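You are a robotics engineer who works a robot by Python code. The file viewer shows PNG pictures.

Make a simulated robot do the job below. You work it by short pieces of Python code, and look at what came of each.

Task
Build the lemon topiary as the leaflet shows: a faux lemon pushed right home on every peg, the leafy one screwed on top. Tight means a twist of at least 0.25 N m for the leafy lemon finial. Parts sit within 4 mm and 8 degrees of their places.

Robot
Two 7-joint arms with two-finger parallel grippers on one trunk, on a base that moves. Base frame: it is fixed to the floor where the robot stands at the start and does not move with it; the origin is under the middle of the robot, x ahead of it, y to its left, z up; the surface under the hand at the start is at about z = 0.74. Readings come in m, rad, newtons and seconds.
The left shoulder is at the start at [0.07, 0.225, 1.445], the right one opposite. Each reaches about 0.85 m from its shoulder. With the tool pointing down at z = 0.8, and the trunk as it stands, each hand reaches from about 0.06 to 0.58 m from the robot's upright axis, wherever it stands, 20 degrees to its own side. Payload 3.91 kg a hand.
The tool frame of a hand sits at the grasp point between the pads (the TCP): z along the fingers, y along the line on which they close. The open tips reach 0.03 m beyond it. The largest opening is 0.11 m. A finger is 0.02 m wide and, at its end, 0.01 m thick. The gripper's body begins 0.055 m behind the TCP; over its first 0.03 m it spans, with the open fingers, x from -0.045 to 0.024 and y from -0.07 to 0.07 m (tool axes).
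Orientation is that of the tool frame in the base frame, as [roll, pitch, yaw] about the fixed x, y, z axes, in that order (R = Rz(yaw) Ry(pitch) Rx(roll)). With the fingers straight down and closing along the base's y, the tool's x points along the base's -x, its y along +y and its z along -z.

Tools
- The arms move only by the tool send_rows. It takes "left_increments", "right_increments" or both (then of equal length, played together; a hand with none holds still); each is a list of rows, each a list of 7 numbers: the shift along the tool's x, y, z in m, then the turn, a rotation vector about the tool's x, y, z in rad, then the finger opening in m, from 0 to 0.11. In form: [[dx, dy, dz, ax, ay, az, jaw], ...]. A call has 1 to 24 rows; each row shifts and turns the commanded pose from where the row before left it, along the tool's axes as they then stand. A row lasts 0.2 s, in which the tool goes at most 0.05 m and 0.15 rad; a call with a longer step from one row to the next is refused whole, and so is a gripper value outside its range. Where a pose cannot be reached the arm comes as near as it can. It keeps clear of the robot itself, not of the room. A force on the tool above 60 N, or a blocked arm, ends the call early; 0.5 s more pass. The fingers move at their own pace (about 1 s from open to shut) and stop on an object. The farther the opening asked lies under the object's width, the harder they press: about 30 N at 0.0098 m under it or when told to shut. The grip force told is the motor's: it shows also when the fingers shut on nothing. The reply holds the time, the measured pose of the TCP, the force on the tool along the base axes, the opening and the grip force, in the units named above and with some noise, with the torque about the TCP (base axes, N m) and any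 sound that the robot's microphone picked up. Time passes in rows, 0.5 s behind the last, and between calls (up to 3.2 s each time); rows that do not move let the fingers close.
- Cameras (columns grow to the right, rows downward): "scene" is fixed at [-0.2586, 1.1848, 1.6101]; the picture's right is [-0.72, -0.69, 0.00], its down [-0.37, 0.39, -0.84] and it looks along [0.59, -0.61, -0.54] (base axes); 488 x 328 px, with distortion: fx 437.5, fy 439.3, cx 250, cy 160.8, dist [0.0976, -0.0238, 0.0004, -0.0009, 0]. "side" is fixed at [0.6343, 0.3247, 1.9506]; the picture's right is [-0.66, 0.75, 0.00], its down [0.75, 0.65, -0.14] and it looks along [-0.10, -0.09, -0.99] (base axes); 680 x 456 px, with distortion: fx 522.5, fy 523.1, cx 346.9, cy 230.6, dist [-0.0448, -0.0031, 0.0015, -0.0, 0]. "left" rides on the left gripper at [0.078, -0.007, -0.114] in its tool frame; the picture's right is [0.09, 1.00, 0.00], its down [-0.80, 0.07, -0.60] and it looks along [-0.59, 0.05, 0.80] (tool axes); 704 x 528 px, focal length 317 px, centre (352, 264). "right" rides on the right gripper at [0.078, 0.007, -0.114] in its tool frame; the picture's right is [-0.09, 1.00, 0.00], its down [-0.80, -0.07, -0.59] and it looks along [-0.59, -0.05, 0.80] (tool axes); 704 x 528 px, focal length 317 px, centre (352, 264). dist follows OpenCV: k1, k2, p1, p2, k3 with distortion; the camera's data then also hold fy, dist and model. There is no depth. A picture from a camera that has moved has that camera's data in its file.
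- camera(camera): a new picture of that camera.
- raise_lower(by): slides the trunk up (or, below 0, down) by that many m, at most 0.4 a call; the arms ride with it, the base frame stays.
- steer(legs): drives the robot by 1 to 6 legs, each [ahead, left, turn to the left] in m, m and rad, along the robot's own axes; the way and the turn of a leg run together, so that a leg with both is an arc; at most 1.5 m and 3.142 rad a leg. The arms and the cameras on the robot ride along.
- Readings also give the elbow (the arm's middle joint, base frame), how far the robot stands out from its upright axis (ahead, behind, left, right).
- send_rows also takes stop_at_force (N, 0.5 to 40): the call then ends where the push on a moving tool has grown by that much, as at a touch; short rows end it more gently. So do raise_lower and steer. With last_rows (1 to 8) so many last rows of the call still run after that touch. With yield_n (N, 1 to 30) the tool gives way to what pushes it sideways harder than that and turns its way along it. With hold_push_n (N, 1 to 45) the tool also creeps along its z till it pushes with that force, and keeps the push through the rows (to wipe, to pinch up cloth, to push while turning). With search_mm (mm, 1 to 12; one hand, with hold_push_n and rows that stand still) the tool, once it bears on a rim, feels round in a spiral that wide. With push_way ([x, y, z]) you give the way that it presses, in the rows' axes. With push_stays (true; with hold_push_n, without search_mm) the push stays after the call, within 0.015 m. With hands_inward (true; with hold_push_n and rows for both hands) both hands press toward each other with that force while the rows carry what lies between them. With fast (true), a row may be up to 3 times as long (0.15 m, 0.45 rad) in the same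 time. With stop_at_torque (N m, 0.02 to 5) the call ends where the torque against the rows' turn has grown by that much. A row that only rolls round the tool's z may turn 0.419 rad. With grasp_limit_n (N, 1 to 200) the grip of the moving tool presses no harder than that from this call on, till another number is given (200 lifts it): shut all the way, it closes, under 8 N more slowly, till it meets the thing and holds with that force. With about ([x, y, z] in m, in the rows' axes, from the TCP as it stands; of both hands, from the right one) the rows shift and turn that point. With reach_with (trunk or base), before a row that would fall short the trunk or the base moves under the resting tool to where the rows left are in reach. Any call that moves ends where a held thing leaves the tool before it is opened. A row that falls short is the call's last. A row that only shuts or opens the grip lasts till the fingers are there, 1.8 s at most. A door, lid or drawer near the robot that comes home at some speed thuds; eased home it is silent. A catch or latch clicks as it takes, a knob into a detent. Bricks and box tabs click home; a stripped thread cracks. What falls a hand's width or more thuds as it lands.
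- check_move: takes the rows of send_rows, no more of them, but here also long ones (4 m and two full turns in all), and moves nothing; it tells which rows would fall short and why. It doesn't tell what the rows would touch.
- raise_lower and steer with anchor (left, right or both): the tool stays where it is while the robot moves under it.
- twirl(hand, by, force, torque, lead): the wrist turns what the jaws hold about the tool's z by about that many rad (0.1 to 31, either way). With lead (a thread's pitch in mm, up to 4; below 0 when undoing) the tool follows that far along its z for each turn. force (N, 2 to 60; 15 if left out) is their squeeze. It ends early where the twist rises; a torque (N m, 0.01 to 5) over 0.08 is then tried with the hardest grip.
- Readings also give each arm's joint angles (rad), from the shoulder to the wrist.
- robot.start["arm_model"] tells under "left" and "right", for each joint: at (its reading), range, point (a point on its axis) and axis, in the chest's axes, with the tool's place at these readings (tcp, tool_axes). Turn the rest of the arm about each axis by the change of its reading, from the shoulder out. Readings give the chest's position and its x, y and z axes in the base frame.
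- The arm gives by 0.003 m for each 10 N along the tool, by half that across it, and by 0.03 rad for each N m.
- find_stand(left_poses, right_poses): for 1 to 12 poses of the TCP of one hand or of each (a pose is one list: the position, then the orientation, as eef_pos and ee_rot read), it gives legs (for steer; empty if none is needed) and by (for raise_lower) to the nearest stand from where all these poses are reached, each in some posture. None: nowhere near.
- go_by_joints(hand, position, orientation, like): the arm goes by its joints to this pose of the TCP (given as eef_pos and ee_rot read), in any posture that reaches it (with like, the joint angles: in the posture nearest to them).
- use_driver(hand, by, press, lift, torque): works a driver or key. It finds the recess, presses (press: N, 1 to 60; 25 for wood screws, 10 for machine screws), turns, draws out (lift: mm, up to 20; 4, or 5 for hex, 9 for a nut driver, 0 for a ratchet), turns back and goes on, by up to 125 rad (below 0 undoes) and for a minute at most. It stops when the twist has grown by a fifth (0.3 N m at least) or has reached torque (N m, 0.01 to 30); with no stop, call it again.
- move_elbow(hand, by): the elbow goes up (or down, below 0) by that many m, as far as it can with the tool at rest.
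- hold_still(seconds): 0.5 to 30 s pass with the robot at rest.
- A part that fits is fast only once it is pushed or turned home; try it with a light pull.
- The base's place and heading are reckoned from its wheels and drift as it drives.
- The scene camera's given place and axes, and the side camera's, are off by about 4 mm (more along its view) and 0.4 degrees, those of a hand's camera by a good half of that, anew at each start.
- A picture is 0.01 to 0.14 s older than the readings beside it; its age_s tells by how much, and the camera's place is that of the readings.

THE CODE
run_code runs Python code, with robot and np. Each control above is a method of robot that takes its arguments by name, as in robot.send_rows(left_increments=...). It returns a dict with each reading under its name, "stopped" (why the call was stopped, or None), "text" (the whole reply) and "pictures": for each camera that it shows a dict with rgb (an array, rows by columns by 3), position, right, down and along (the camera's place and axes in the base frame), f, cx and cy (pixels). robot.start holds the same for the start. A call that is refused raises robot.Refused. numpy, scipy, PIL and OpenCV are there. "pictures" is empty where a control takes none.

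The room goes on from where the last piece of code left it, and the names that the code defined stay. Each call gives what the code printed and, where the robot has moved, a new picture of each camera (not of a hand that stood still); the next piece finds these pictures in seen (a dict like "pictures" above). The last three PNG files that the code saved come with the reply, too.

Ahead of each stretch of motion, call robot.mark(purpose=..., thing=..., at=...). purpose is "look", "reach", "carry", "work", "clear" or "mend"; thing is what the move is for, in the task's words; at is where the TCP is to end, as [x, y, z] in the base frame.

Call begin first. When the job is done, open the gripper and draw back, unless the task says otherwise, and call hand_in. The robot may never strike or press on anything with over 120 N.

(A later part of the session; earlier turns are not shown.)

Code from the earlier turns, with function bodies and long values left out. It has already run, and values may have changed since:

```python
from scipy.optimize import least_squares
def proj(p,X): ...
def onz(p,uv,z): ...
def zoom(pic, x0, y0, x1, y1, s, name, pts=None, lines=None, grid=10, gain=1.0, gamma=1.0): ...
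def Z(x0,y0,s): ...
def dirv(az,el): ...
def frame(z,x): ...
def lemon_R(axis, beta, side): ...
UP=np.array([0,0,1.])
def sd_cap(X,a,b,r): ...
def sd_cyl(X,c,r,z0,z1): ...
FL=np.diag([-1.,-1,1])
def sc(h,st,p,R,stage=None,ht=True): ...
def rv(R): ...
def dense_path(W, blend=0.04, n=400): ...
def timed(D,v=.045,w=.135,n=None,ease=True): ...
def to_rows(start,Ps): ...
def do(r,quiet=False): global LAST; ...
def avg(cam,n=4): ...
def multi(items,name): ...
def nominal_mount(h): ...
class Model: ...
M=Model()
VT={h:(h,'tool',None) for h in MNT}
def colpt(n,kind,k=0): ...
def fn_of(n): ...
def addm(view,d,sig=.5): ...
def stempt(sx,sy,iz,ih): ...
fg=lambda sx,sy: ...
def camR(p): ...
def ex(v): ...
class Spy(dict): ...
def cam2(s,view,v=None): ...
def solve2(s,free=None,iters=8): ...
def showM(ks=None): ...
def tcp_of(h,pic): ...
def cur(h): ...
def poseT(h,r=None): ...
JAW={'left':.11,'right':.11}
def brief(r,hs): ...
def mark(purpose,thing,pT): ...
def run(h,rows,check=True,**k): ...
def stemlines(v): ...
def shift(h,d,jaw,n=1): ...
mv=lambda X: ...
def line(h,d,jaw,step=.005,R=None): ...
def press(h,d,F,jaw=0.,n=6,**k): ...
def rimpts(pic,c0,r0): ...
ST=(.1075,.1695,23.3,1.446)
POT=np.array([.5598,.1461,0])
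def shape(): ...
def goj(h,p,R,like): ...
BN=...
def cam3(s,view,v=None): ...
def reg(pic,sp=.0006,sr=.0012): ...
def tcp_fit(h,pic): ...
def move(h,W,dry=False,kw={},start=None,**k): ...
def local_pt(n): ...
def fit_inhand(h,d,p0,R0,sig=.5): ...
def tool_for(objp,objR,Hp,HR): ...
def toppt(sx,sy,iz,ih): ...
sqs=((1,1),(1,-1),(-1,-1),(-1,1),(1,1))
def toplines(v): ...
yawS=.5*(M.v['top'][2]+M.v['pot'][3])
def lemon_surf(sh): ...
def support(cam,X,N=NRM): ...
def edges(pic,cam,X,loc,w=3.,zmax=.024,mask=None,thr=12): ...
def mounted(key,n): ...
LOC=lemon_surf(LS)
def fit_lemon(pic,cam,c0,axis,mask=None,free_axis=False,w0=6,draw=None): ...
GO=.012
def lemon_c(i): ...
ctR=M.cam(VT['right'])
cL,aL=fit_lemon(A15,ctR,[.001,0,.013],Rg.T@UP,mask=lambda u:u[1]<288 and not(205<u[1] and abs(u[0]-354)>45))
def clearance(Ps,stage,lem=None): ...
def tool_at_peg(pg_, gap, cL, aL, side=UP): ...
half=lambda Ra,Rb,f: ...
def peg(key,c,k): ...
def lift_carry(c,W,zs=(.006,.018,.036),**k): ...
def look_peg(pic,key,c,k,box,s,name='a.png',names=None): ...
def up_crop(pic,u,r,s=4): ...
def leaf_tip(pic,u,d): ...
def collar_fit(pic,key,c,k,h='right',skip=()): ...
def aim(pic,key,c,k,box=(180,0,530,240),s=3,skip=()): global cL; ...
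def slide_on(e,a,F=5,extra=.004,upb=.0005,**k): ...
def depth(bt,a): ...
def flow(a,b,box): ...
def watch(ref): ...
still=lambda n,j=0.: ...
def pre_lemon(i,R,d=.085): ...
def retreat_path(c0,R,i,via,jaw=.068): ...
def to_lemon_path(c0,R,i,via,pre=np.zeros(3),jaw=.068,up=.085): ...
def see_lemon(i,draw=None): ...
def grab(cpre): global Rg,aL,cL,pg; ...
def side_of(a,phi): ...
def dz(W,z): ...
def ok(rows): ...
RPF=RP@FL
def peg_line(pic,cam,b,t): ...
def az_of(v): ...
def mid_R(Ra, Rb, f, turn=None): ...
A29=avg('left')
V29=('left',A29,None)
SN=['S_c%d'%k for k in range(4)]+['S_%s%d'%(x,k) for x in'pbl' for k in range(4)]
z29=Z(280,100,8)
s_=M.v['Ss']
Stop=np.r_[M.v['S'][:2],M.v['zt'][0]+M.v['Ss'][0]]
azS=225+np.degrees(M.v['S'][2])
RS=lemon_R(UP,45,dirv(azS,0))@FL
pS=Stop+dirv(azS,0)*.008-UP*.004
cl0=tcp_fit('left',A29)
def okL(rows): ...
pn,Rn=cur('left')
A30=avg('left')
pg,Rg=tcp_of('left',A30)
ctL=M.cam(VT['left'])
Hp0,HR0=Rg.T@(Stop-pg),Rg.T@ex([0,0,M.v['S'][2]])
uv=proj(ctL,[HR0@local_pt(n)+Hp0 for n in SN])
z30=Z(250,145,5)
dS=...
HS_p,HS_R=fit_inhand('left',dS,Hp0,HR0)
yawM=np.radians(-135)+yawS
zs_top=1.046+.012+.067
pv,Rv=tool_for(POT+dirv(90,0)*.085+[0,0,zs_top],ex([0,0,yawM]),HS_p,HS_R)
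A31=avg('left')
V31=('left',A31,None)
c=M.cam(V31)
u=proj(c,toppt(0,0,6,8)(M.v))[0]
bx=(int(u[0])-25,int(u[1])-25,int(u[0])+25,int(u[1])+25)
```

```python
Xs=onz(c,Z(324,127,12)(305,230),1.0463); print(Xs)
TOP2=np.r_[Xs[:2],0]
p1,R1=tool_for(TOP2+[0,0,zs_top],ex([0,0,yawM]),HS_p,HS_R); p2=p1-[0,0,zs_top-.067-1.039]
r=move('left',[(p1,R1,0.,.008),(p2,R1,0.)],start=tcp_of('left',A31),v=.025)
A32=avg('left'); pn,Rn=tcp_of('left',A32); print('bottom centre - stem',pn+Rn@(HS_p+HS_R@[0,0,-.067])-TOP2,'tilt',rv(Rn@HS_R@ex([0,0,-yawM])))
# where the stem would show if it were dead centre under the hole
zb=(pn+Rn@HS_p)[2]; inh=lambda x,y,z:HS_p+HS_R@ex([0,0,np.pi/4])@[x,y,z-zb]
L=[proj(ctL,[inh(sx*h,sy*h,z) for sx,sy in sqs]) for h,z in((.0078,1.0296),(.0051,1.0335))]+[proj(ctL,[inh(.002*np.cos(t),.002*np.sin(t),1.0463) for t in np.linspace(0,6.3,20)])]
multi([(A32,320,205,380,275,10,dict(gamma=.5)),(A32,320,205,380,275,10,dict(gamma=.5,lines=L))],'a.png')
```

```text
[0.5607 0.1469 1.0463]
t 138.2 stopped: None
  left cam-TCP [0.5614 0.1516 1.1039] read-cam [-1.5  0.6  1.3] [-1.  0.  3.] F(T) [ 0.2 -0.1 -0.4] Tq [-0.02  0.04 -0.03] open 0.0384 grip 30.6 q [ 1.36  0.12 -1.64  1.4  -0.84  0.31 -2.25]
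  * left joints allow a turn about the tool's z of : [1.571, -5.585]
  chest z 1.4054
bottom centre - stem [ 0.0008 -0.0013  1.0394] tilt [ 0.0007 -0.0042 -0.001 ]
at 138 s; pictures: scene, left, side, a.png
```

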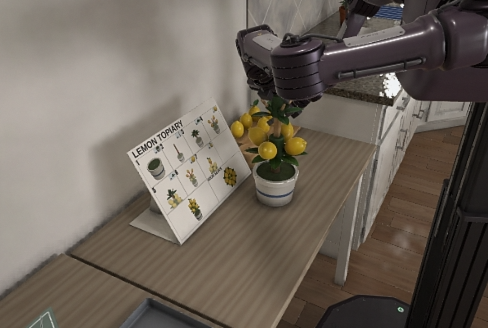

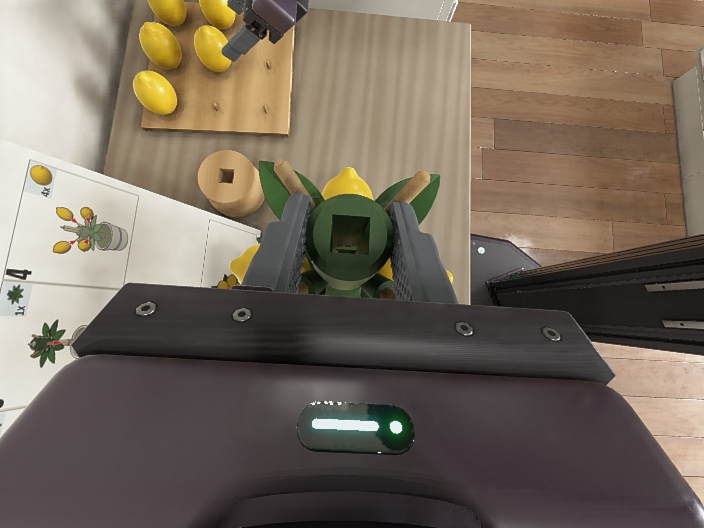

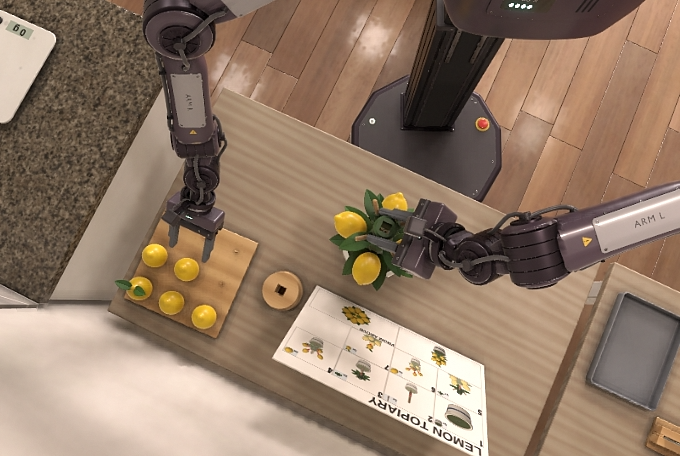

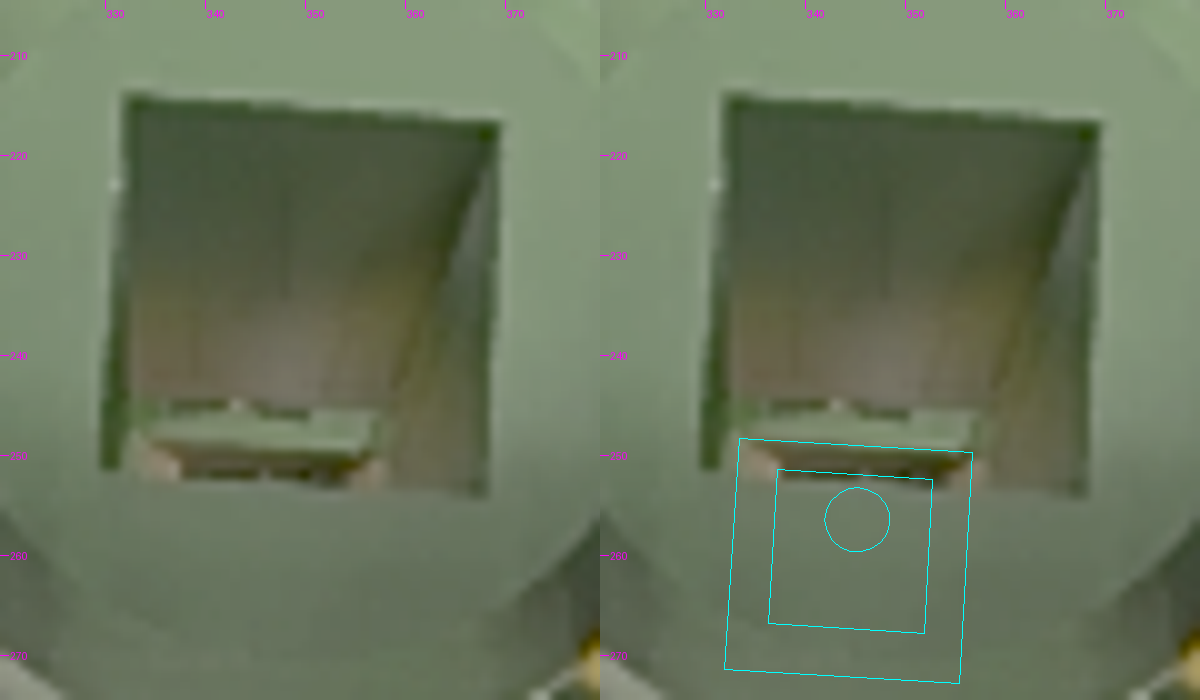

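```python
mark('work','small leaf collar',pn-[0,0,.072])
r=run('left',line('left',[0,0,-.077],0.,.005),stop_at_force=14)
A33=avg('left'); pn2,Rn2=tcp_of('left',A33); print('collar top',pn2+Rn2@HS_p)
zoom(A33,290,170,410,300,6,'a.png',gamma=.6)
```

```text
t 141.9 stopped: None
  left cam-TCP [0.5617 0.1531 1.0337] read-cam [-1.2 -0.6 -0.2] [-1. -2. -1.] F(T) [-2.3  0.2 13.1] Tq [0.   0.24 0.04] open 0.0384 grip 30.2 q [ 1.26  0.07 -1.73  1.26 -0.75  0.34 -2.36]
  * left joints allow a turn about the tool's z of : [1.396, -5.934]
  chest z 1.4071
collar top [0.5617 0.147  1.0363]
at 142 s; pictures: scene, left, side, a.png
```

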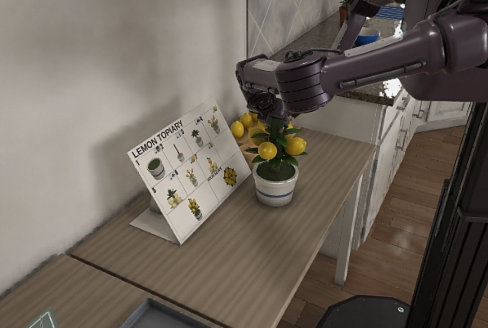

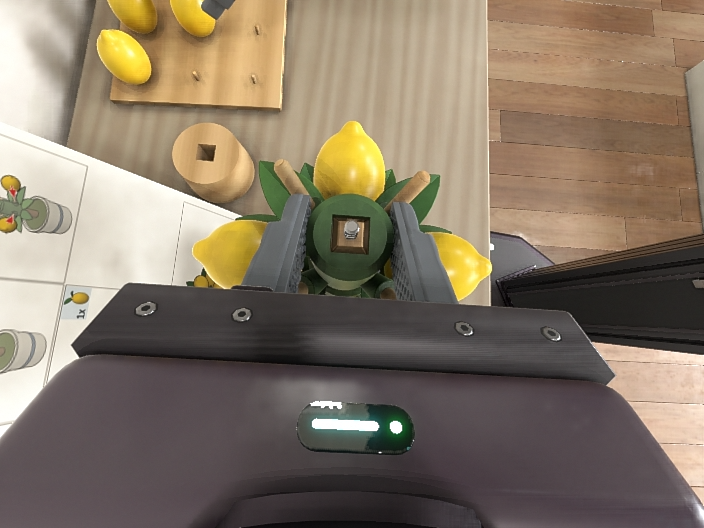

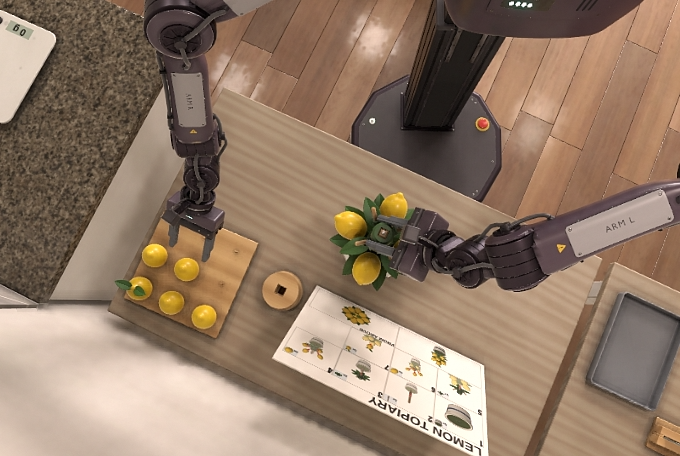

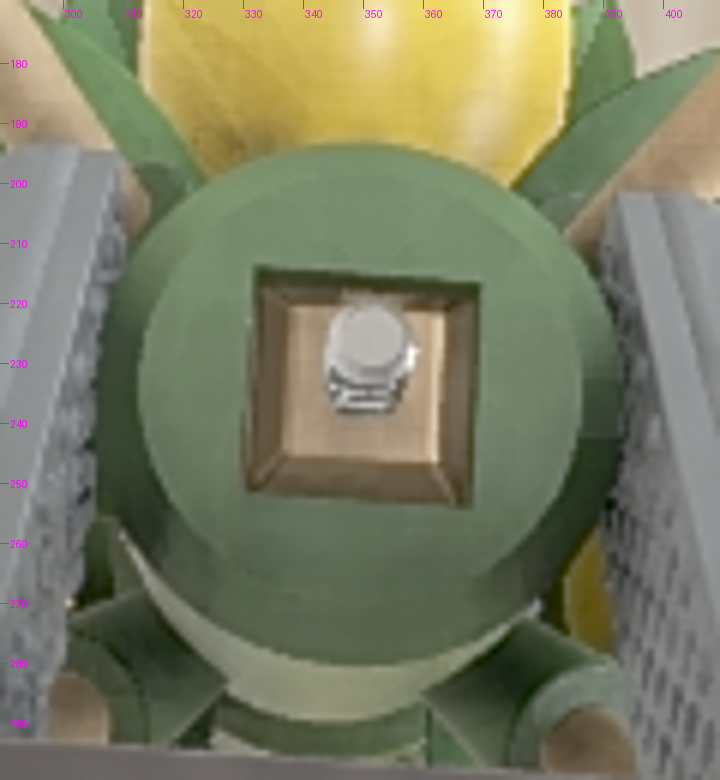

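```python
cl0=cur('left'); s=(cl0[0]-[0,0,.005],cl0[1],.06)
for beta,az,pp in((75,120,[.46,.45,1.07]),(75,125,[.43,.43,1.05]),(65,120,[.46,.45,1.07])):
    Rq=lemon_R(UP,beta,dirv(az,0))@FL
    W=[(cl0[0],cl0[1],.06),(cl0[0]-cl0[1][:,2]*.08,cl0[1],.06,.03),(np.array(pp),Rq,.06)]
    Ps=timed(dense_path(W)); rows=to_rows(s,Ps); res=okL(rows); print(beta,az,res,sc('left',ST[:3]+(1.405,),pp,Rq))
    if res=='OK': break
mark('clear','small leaf collar',pp)
r=run('left',[[*map(float,cl0[1].T@[0,0,.003]),0,0,0,.06]]+still(2,.06)+to_rows((cl0[0]-[0,0,.002],cl0[1]),Ps))
A34=avg('left'); A34s=avg('side',6); V34s=('side',A34s,'odo0'); reg(A34); V34=('left',A34,None)
M.v['SM']=np.array([.5606,.1465,1.0345,0,0,np.pi/4-.003])
SM_N=['S_%s%d'%(x,k) for x in'pl' for k in range(4)]
box=(325,185,435,295); uv=proj(M.cam(V34s),[mounted('SM',n)(M.v) for n in SM_N]); print({n:np.round((u+.5-box[:2])*8).astype(int).tolist() for n,u in zip(SM_N,uv)})
zoom(A34s,*box,8,'a.png',pts=uv,gamma=.7)
```

```text
75 120 OK 0.7173033333333336
t 145.3 stopped: None
  left cam-TCP [0.4598 0.449  1.0694] read-cam [-0.3 -0.1  1.6] [-1.  0. -4.] F(T) [-0.   0.2  0.5] Tq [-0.01 -0.01  0.02] open 0.0594 grip 0.0 q [ 0.85  1.16 -1.51  1.78 -0.21  0.67 -2.38]
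  * left joints allow a turn about the tool's z of : [0.698, -5.934]
  chest z 1.4069
{'S_p0': [539, 606], 'S_p1': [667, 319], 'S_p2': [380, 189], 'S_p3': [249, 473], 'S_l0': [570, 753], 'S_l1': [771, 302], 'S_l2': [321, 98], 'S_l3': [114, 543]}
at 145 s; pictures: scene, left, side, a.png
```

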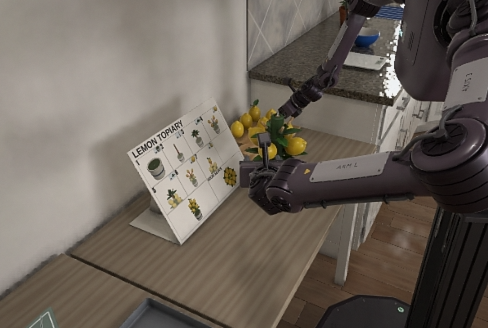

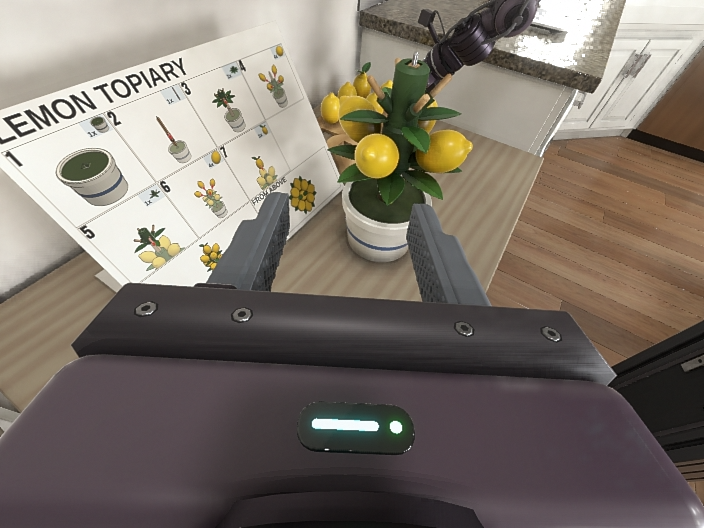

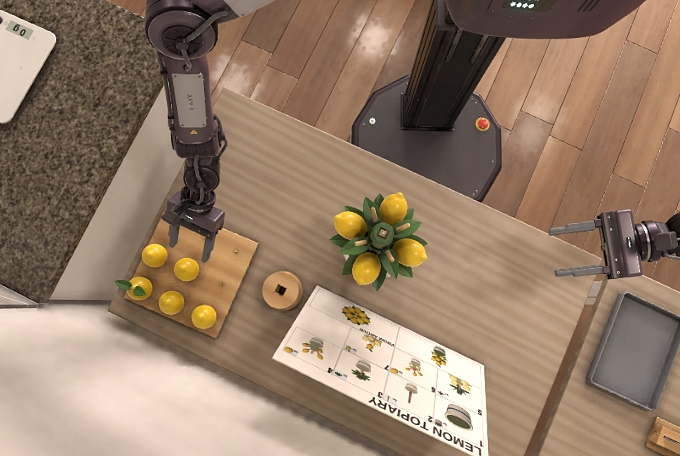

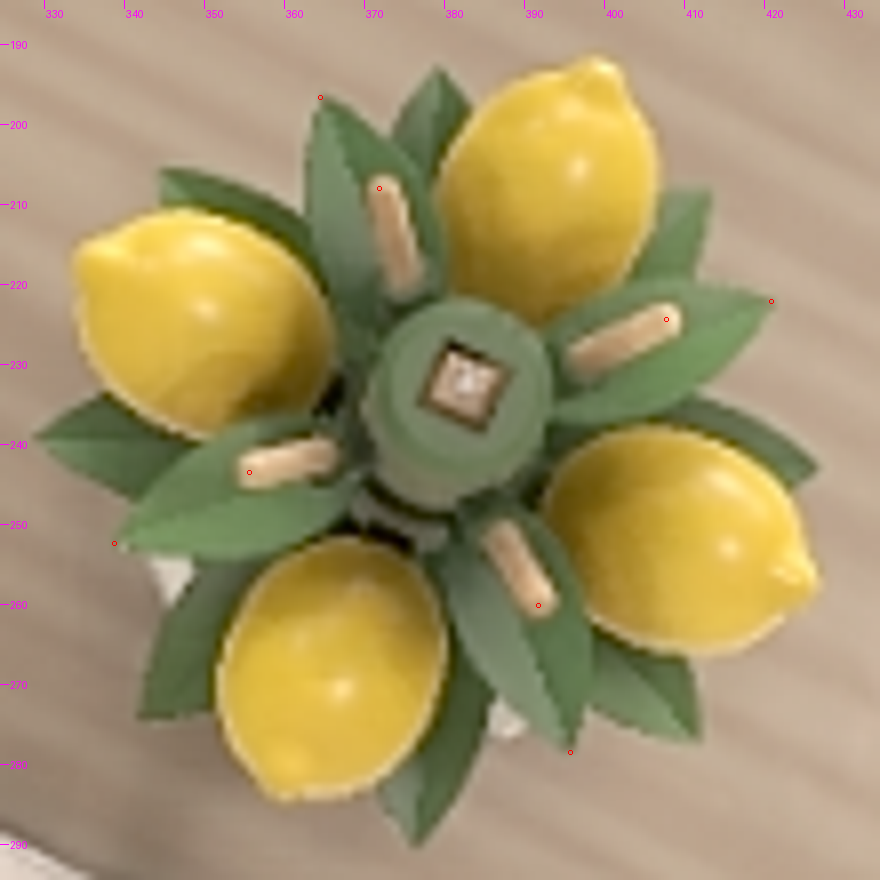

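```python
z34=Z(325,185,8)
for n,u in {'S_p0':(541,604),'S_p1':(669,318),'S_p2':(383,187),'S_p3':(249,470),'S_l0':(572,753),'S_l1':(773,301),'S_l2':(323,95),'S_l3':(113,541)}.items(): M.add(V34s,mounted('SM',n),z34(*u),.4,'SM')
M.solve(free=['SM']); showM(['SM'])
cam=M.cam(V34); L=[]
for k in range(4):
    b,t,a_=peg('BM','B',k); X=LOC@frame(a_,[.3,.9,.1]).T+b+a_*.0325; ct=support(cam,X)[1]; L.append(np.r_[ct,ct[:1]])
zoom(A34,330,40,490,210,6,'a.png',lines=L,pts=proj(cam,[mounted('SM',n)(M.v) for n in SM_N]),gamma=.75)
tg=lemon_c(4)-RPF[:,2]*GO; JAW['right']=.068
mark('reach','lemon',tg)
r=move('right',[(tg,RPF,.068)],v=.025); cpre=see_lemon(4)
```

```text
SM [ 0.5601  0.1467  1.0351 -0.0012 -0.0014  0.7792] [0.0004 0.0004 0.0018 0.0072 0.0072 0.0039]
t 147.3 stopped: None
  right cam-TCP [ 0.7714 -0.2158  0.7899] read-cam [ 1.4 -2.3  1.7] [-1.  1.  2.] F(T) [ 0.2  0.9 -0.8] Tq [ 0.03 -0.03 -0.02] open 0.0684 grip 0.1 q [ 0.57  0.84 -1.93  0.54  0.34 -0.06 -0.93]
  * right joints allow a turn about the tool's z of : [6.283, -2.443]
  chest z 1.4069
  lemon fit [-0.0009  0.0008  0.0125] axis [ 0.7078 -0.0003 -0.7064] n 52 rms 0.22
  by pose [-0.0006  0.0006  0.0105]
at 147 s; pictures: scene, right, side, a.png
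```

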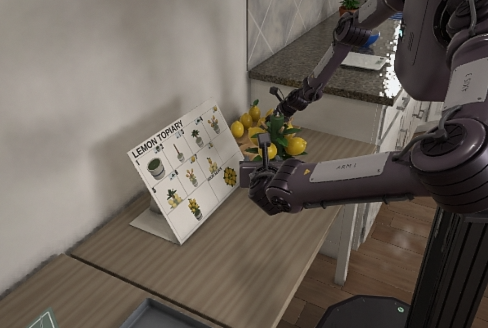

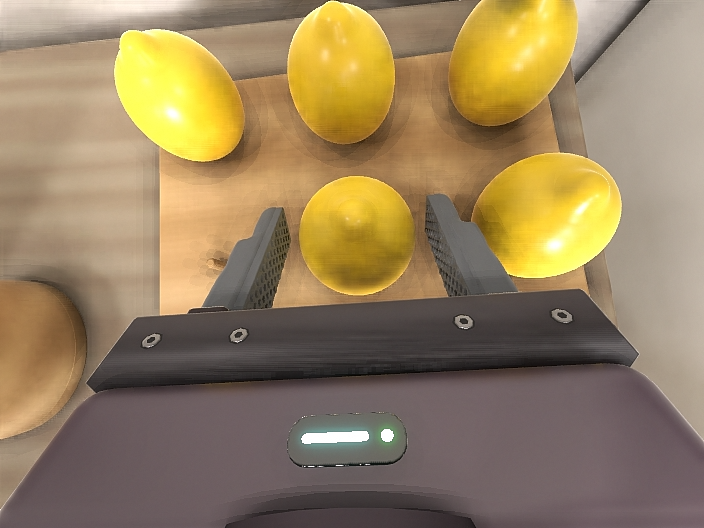

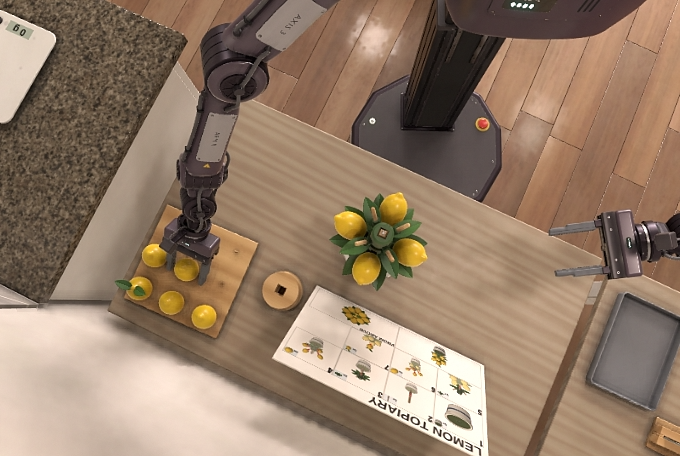

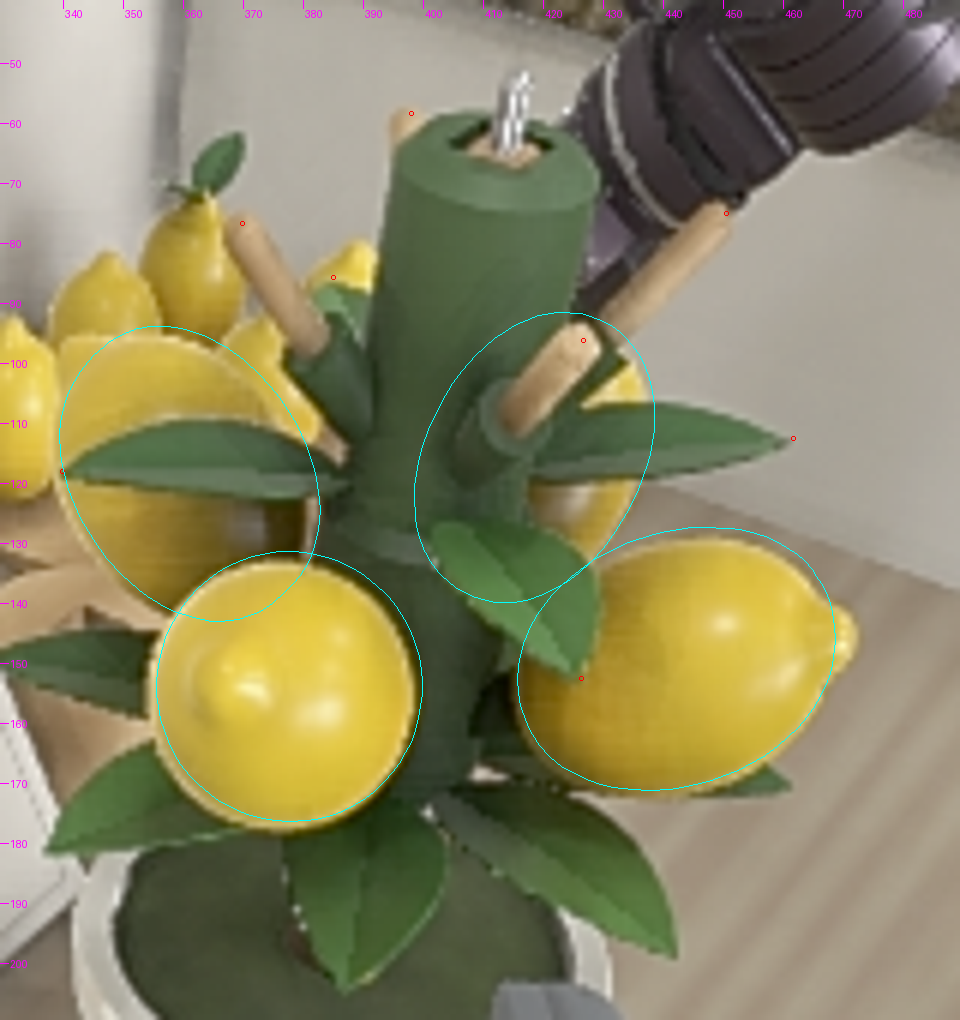

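```python
UPL=[]   # mounted upper lemons
def sd_tree(X,stage):
    d=[sd_cyl(X,POT,.014,.84,1.047),sd_cyl(X,POT,.10,.90,.918),sd_cyl(X,POT,.025,.9,1.036)]
    for k in range(4):
        b,t,a_=PEGB[k]; d.append(sd_cap(X,b+a_*.024,b+a_*.045,.026))
        b,t,a_=PEGS_[k]; d.append(sd_cap(X,b+a_*.024,b+a_*.045,.026) if k in UPL else sd_cap(X,b,t,.004)); d.append(sd_cap(X,POT+[0,0,.974],POT+dirv(45+90*k,0)*.068+[0,0,.972],.013))
    return np.minimum.reduce(d)
PEGB=[peg('BM','B',k) for k in range(4)]; PEGS_=[peg('SM','S',k) for k in range(4)]
def ok_ext(c,Ps,R1,a_): return ok(to_rows(c,Ps[1::2]+[Ps[-1],(Ps[-1][0]-a_*.055,R1,0)]))
r=grab(cpre)
pk=PEGS_[2]; p1,R1=tool_at_peg(pk,.016,cL,aL)
W=[(pg+[0,0,.085],Rg,0.,.035),(np.array([.60,-.10,1.03]),mid_R(Rg,R1,.55),0.,.1),(p1+pk[2]*.035,mid_R(Rg,R1,.97),0.,.03),(p1,R1,0.)]
rows,Ps=lift_carry((pg,Rg),W,zs=(.007,.022),w=.145); cc=clearance(Ps,2,cL); res=ok_ext((pg,Rg),Ps,R1,pk[2]); print(len(rows),cc,res)
def show_upper(pic):
    cam=M.cam(('right',pic,None)); P_=[(n,proj(cam,mounted('SM',n)(M.v))[0]) for n in SM_N]+[(n,proj(cam,mounted('BM',n)(M.v))[0]) for n in BN[12:]]
    print({n:np.round(u).astype(int).tolist() for n,u in P_ if u[1]<300})
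    zoom(pic,170,60,540,305,3,'b.png',pts=[u for _,u in P_],gamma=.75)
if r['right_opening']>.049 and res=='OK' and cc.min()>5:
    mark('carry','lemon',p1-pk[2]*.046); r=run('right',rows)
    if r: A35=avg('right'); show_upper(A35)
```

```text
t 148.5 stopped: None
  right cam-TCP [ 0.7708 -0.2155  0.7917] read-cam [ 1.3 -0.  -1. ] [-4.  1. -0.] F(T) [-0.2 -0.2  2. ] Tq [ 0.02 -0.01 -0.03] open 0.0514 grip 29.8 q [ 0.58  0.84 -1.93  0.54  0.34 -0.06 -0.93]
  * left_mean force : [0.13, -0.02, -0.05]
  * right_mean force : [0.25, -0.01, 0.38]
  * right joints allow a turn about the tool's z of : [6.283, -2.443]
  chest z 1.4069
  lemon fit [-0.0005  0.      0.0131] axis [ 0.7058 -0.0031 -0.7084] n 31 rms 0.28
22 [ 11  26  46  86 108 124 137 142 150 152 151 144 127 110  93  79  70  67  51  44  27  10] OK
t 154.0 stopped: None
  right cam-TCP [0.5031 0.0926 1.0693] read-cam [ 2.4  0.4 -0.3] [1. 1. 2.] F(T) [ 0.5  0.8 -0.6] Tq [-0.04 -0.01  0.  ] open 0.0514 grip 29.7 q [ 1.75  0.99 -2.07  2.22 -1.3  -0.07  2.39]
  * right joints allow a turn about the tool's z of : [0.524, -5.411]
  chest z 1.4051
{'S_p2': [357, 254], 'S_l1': [466, 272], 'S_l2': [353, 178], 'S_l3': [263, 286], 'B_l0': [261, 214], 'B_l1': [279, 280], 'B_l4': [452, 267], 'B_l5': [458, 197], 'B_l6': [398, 141], 'B_l7': [308, 149]}
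at 154 s; pictures: scene, right, side, b.png
```

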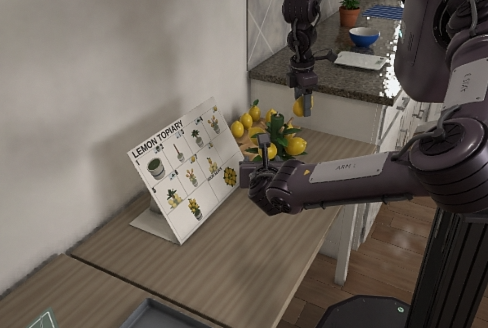

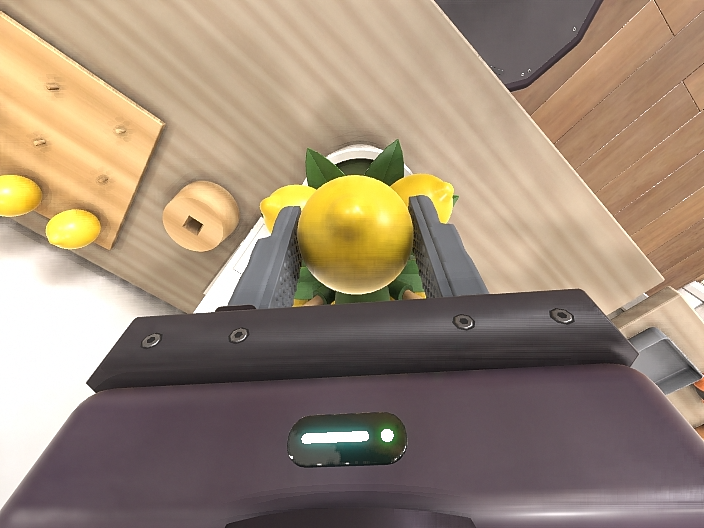

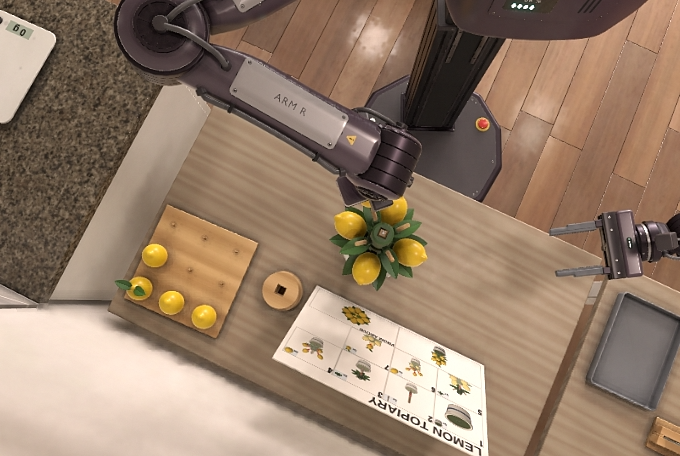

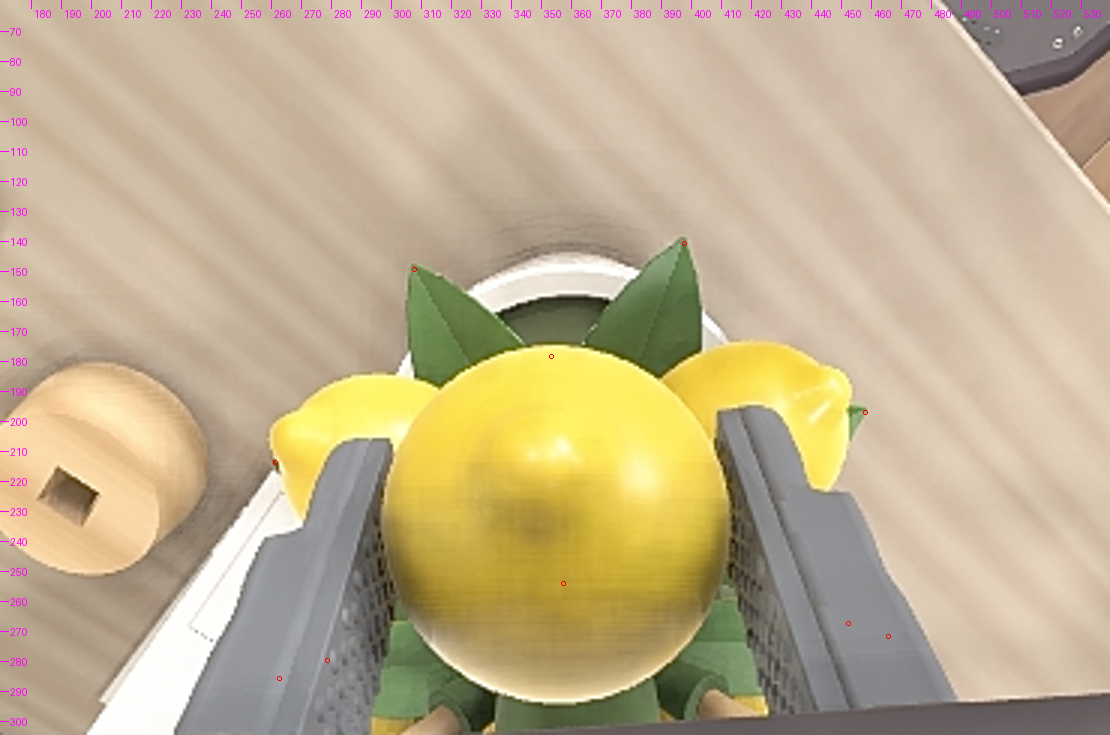

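```python
def aim_upper(pic,k,draw=True):
    cam=M.cam(('right',pic,None)); pn,Rn=tcp_of('right',pic); F=[]
    for key,c,n_ in(('BM','B',8),('SM','S',4)):
        for j in range(n_):
            X=mounted(key,'%s_l%d'%(c,j))(M.v); u,ui=proj(cam,[X,X+(M.v[key][:3]-X)*[.1,.1,0]])
            if u[1]>190: continue
            q=leaf_tip(pic,u,(u-ui)/np.linalg.norm(u-ui))
            if q is not None: F.append((X,q))
    f=lambda x:np.r_[np.concatenate([(proj(cam,X+x)[0]-q)/.6 for X,q in F]+[np.zeros(0)]),x/.0011]
    x=least_squares(f,np.zeros(3),loss='soft_l1',x_scale=.001).x
    cl,al=fit_lemon(pic,ctR,cL,aL,mask=lambda u:u[1]<288 and not(205<u[1] and abs(u[0]-354)>45),w0=3); cl=(cl+cL)/2
    b,t,a=PEGS_[k]; b,t=b+x,t+x; e=pn+Rn@(cl-al*.032)-t; lat=np.cross(UP,a); lat/=np.linalg.norm(lat); up=np.cross(a,lat)
    print('  leaves',len(F),'shift',np.round(x*1e3,1),'| bottom - tip: along %.1f lat %.1f up %.1f mm'%(e@a*1e3,e@lat*1e3,e@up*1e3))
    if draw:
        hub=M.v['SM'][:3]+x; side=np.cross(UP,hub-cam['position']); side/=np.linalg.norm(side)
        L=[proj(cam,[hub+s*side*.0193-UP*z for z in(.03,.06)]) for s in(-1,1)]
        pl=avg('left'); c2=M.cam(('left',pl,None)); ct=support(c2,LOC@frame(Rn@al,[.3,.9,.1]).T+pn+Rn@cl-x)[1]; u=proj(c2,t-x)[0].astype(int)
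        x0,y0=u[0]-50,max(0,u[1]-65)
        multi([(pic,300,255,420,310,5,dict(lines=L,pts=proj(cam,[PEGS_[j][0]+x for j in range(4)]),gamma=.7)),(pl,x0,y0,x0+100,y0+100,6,dict(lines=[np.r_[ct,ct[:1]],proj(c2,[b-x,t-x+a*.05])],pts=proj(c2,[t-x,t-x+e]),gamma=.7))],'a.png')
    return e,a,(b,t)
e,a,bt=aim_upper(A35,2)
```

```text
lemon fit [-0.0012 -0.      0.0145] axis [ 0.7058 -0.0031 -0.7084] n 18 rms 0.11
  leaves 2 shift [-1.  -1.  -0.1] | bottom - tip: along 12.1 lat -1.6 up 1.3 mm
at 154 s; pictures: a.png
```

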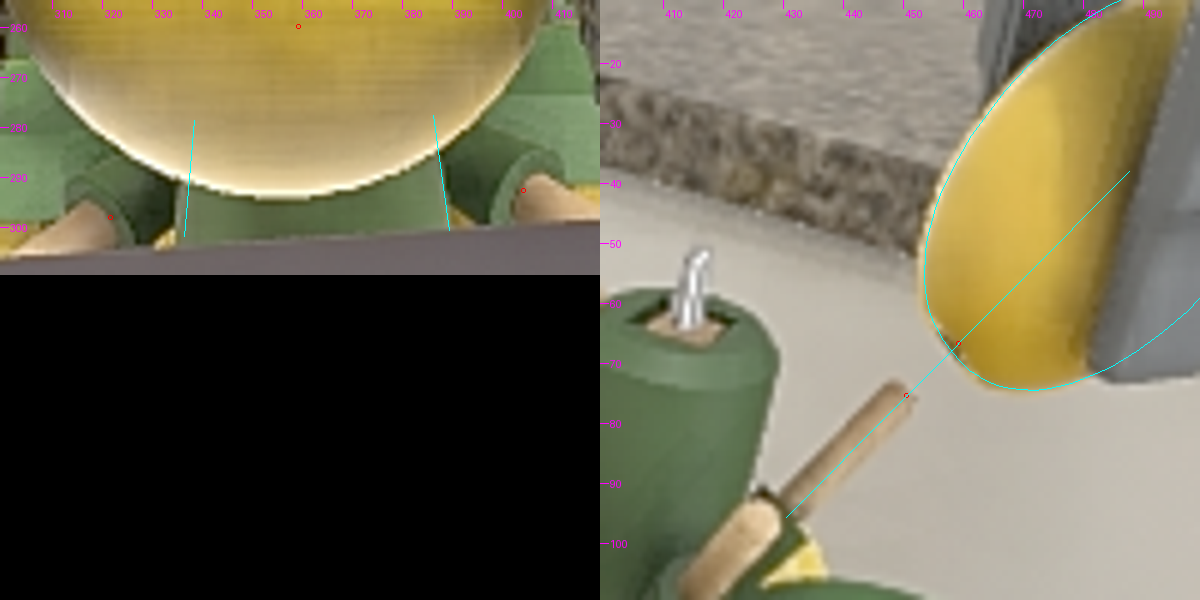

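```python
def seat_view(k,name='a.png'):
    pl=avg('left'); c2=M.cam(('left',pl,None)); b,t,a_=PEGS_[k]; ct=support(c2,LOC@frame(a_,[.3,.9,.1]).T+b+a_*.0325)[1]; u=proj(c2,t)[0].astype(int)
    x0,y0=u[0]-45,max(0,u[1]-45); zoom(pl,x0,y0,x0+90,y0+90,6,name,lines=[np.r_[ct,ct[:1]]],gamma=.7)
mark('work','lemon',p1-pk[2]*.046)
r=slide_on(e,a,F=11,extra=.004,upb=-.0004); depth(bt,a); seat_view(2)
```

```text
t 157.1 stopped: stopped in row 12 (right hand): the force on the tool changed by as much as was asked; the commanded pose now lies on the row's line, as far along as the tool got
  right cam-TCP [0.5244 0.1084 1.0372] read-cam [ 1.6 -0.4 -1.3] [-0. -1.  2.] F(T) [-0.4 -0.3  2.1] Tq [-0.02  0.04  0.  ] open 0.0514 grip 29.4 q [ 1.67  0.91 -2.08  2.09 -1.23 -0.1   2.33]
  * right joints allow a turn about the tool's z of : [0.698, -5.411]
  * stopped in row 12 (right hand) : the force on the tool changed by as much as was asked; the commanded pose now lies on the row's line, as far along as the tool got
  chest z 1.4051
  bottom - boss: along 1.4 lat 1.9 up 0.9 mm
at 157 s; pictures: scene, right, side, a.png
```

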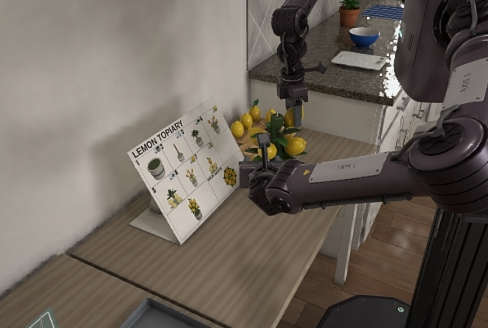

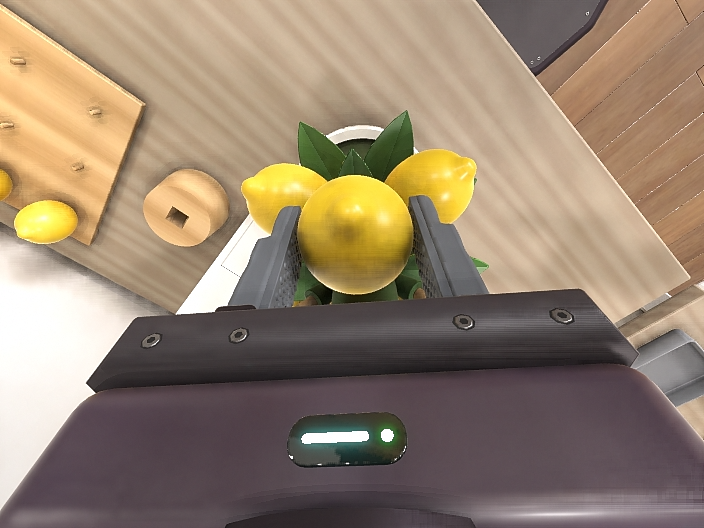

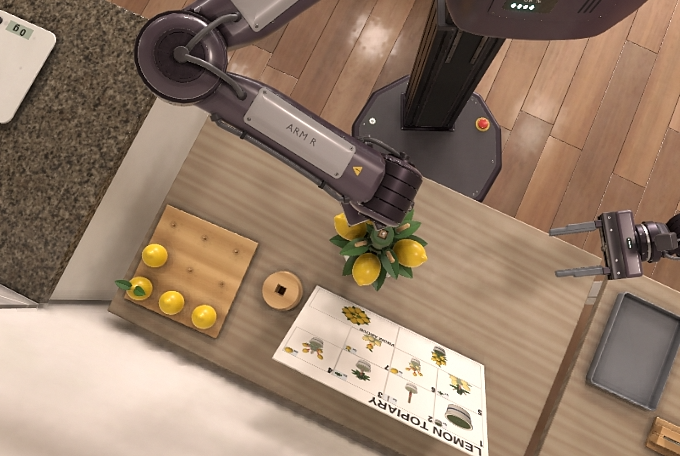

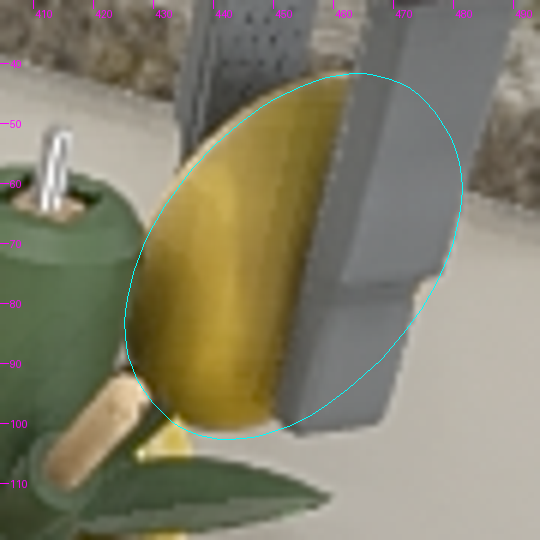

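```python
UPL.append(2); c0=cur('right'); DZ=1.405-1.33
s=(c0[0]-a*.001,c0[1],.068); tg=lemon_c(3)-RPF[:,2]*GO; hi=tg+[0,0,DZ]
W=[s,(c0[0]-c0[1][:,2]*.075+dirv(225,0)*.004,c0[1],.068,.025),(np.array([.57,-.08,1.08]),mid_R(c0[1],RPF,.4),.068,.08),(hi-RPF[:,2]*.06,RPF,.068,.04),(hi,RPF,.068)]
Ps=timed(dense_path(W),w=.145); rows=to_rows(s,Ps); cc=clearance(Ps,2); res=ok(rows); print(len(rows),cc,res)
pk2=PEGS_[3]; p2,R2=tool_at_peg(pk2,.016,np.array([0,0,.012]),RPF.T@UP)
W2=[(tg+[0,0,.085],RPF,0.,.035),(np.array([.70,-.08,1.04]),mid_R(RPF,R2,.7),0.,.1),(p2+pk2[2]*.03,R2,0.,.03),(p2,R2,0.)]
_,P2=lift_carry((tg,RPF),W2,zs=(.007,.022)); res2=ok(to_rows(s,Ps[2::3]+[Ps[-1]]+dz(P2[1::2]+[P2[-1],(p2-pk2[2]*.055,R2,0)],DZ))); print(res2)
if res=='OK' and cc[2:].min()>8:
    mark('clear','lemon',W[1][0]); r=do(robot.send_rows(right_increments=still(1,.068)),True)
    mark('reach','lemon',tg); r=run('right',rows)
    pn=cur('right')[0]; print(pn-hi)
    if np.abs(pn-hi)[:2].max()<.005:
        r=do(robot.raise_lower(by=float(tg[2]-pn[2])),True); brief(r,['right']); cpre=see_lemon(3)
```

```text
22 [ -1  15  18  17  33  58  87 112 130 148 163 174 175 178 171 147 124  94  62  36  34  34] OK
OK
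t 163.7 stopped: None
  right cam-TCP [ 0.7719 -0.2972  0.8667] read-cam [ 2.2 -1.4  1.3] [-2. -2.  2.] F(T) [-0.5  0.1 -0.1] Tq [-0.01  0.04  0.03] open 0.0685 grip 0.1 q [ 0.74  1.13 -2.09  0.78  0.38 -0.   -0.91]
  * right joints allow a turn about the tool's z of : [6.283, -2.269]
  chest z 1.4063
[-0.0004 -0.0011  0.0012]
t 165.3 stopped: None
  right cam-TCP [ 0.7719 -0.2978  0.7905] read-cam [ 1.4 -1.2  1.2] [-0. -1.  1.] F(T) [ 0.3  0.5 -0.4] Tq [-0.04  0.01 -0.01] open 0.0685 grip 0.0 q [ 0.74  1.12 -2.09  0.76  0.39  0.   -0.9 ]
  chest z 1.3312
  lemon fit [-0.0004 -0.0013  0.0128] axis [ 0.7067  0.0014 -0.7075] n 50 rms 0.23
  by pose [ 0.0003 -0.0017  0.0122]
at 165 s; pictures: scene, right, left, side
```

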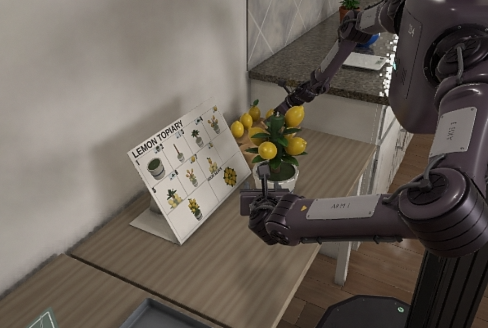

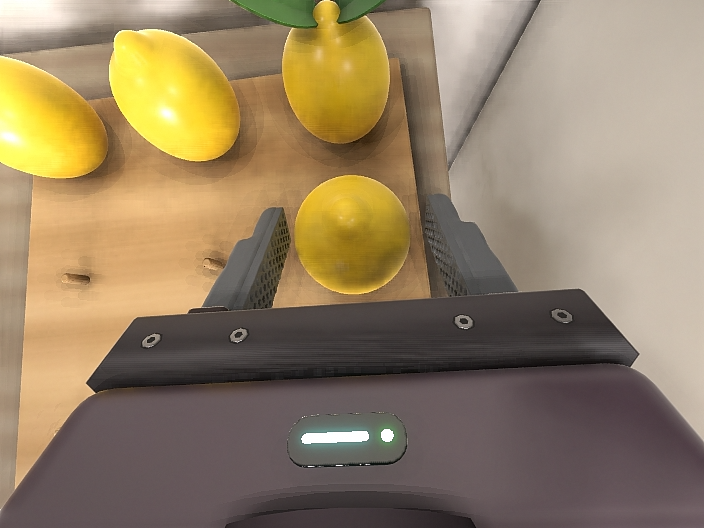

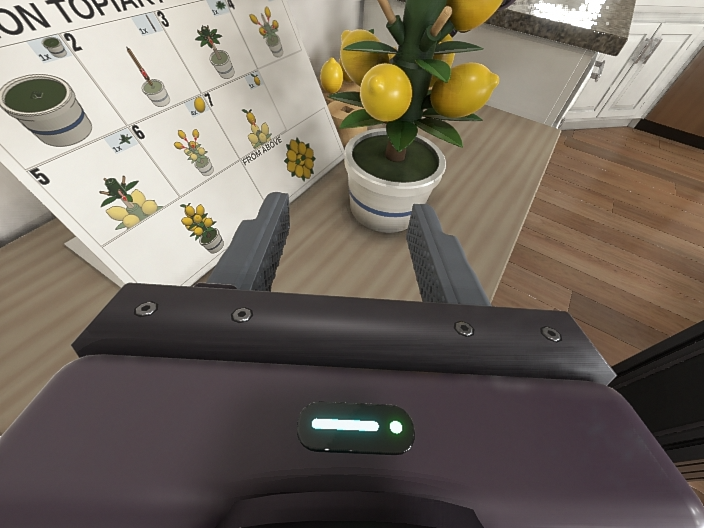

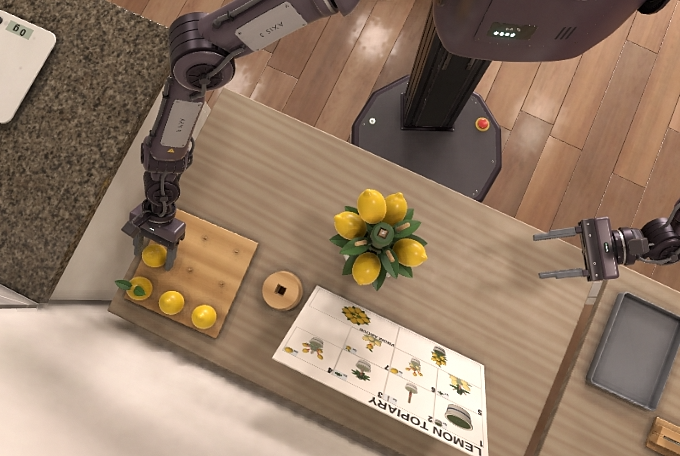

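```python
A36=avg('right')
def hub_view(pic,x=np.zeros(3)):
    cam=M.cam(('right',pic,None)); hub=M.v['SM'][:3]+x; side=np.cross(UP,hub-cam['position']); side/=np.linalg.norm(side)
    L=[proj(cam,[hub+s*side*.0193-UP*z for z in(.03,.06)]) for s in(-1,1)]
    P_=[mounted('SM',n)(M.v)+x for n in SM_N[4:]]+[mounted('BM',n)(M.v)+x for n in BN[12:]]+[PEGS_[j][0]+x for j in range(4)]
    zoom(pic,240,100,480,305,3.5,'a.png',lines=L,pts=proj(cam,P_),gamma=.7)
r=grab(cpre)
pk=PEGS_[3]; p1,R1=tool_at_peg(pk,.018,cL,aL)
W=[(pg+[0,0,.085],Rg,0.,.035),(np.array([.70,-.08,1.04]),mid_R(Rg,R1,.7),0.,.1),(p1+pk[2]*.03,R1,0.,.03),(p1,R1,0.)]
rows,Ps=lift_carry((pg,Rg),W,zs=(.007,.022),w=.145); cc=clearance(Ps,2,cL); res=ok_ext((pg,Rg),Ps,R1,pk[2]); print(len(rows),cc,res)
if r['right_opening']>.049 and res=='OK' and cc.min()>5:
    mark('carry','lemon',p1-pk[2]*.048); r=run('right',rows)
    if r: A37=avg('right'); e,a,bt=aim_upper(A37,3,draw=False); hub_view(A37,bt[0]-pk[0])
```

```text
t 166.8 stopped: None
  right cam-TCP [ 0.773  -0.2978  0.7904] read-cam [0.8 0.7 0.3] [-0. -1.  1.] F(T) [-0.1  1.4  1. ] Tq [ 0.01  0.02 -0.02] open 0.0513 grip 30.1 q [ 0.74  1.12 -2.09  0.77  0.39 -0.   -0.91]
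  * right joints allow a turn about the tool's z of : [6.283, -2.269]
  chest z 1.3312
  lemon fit [-0.0003  0.      0.0125] axis [ 0.7085  0.0017 -0.7057] n 30 rms 0.26
16 [ 10  25  32  38  70 113 157 165 161 144 132 110  83  53  29  12] OK
t 171.3 stopped: None
  right cam-TCP [0.6169 0.0908 1.071 ] read-cam [ 1.6 -0.7  0. ] [-1. -3.  1.] F(T) [ 0.3  0.1 -0.5] Tq [ 0.03 -0.01  0.01] open 0.0513 grip 30.0 q [ 2.09  0.94 -2.2   2.01 -1.32  0.11  0.62]
  * right joints allow a turn about the tool's z of : [2.269, -3.665]
  chest z 1.3313
  lemon fit [-0.0004  0.      0.0124] axis [ 0.7085  0.0017 -0.7057] n 16 rms 0.1
  leaves 2 shift [-0.1  0.5 -0. ] | bottom - tip: along 16.3 lat 0.8 up 0.6 mm
at 171 s; pictures: scene, right, side, a.png
```

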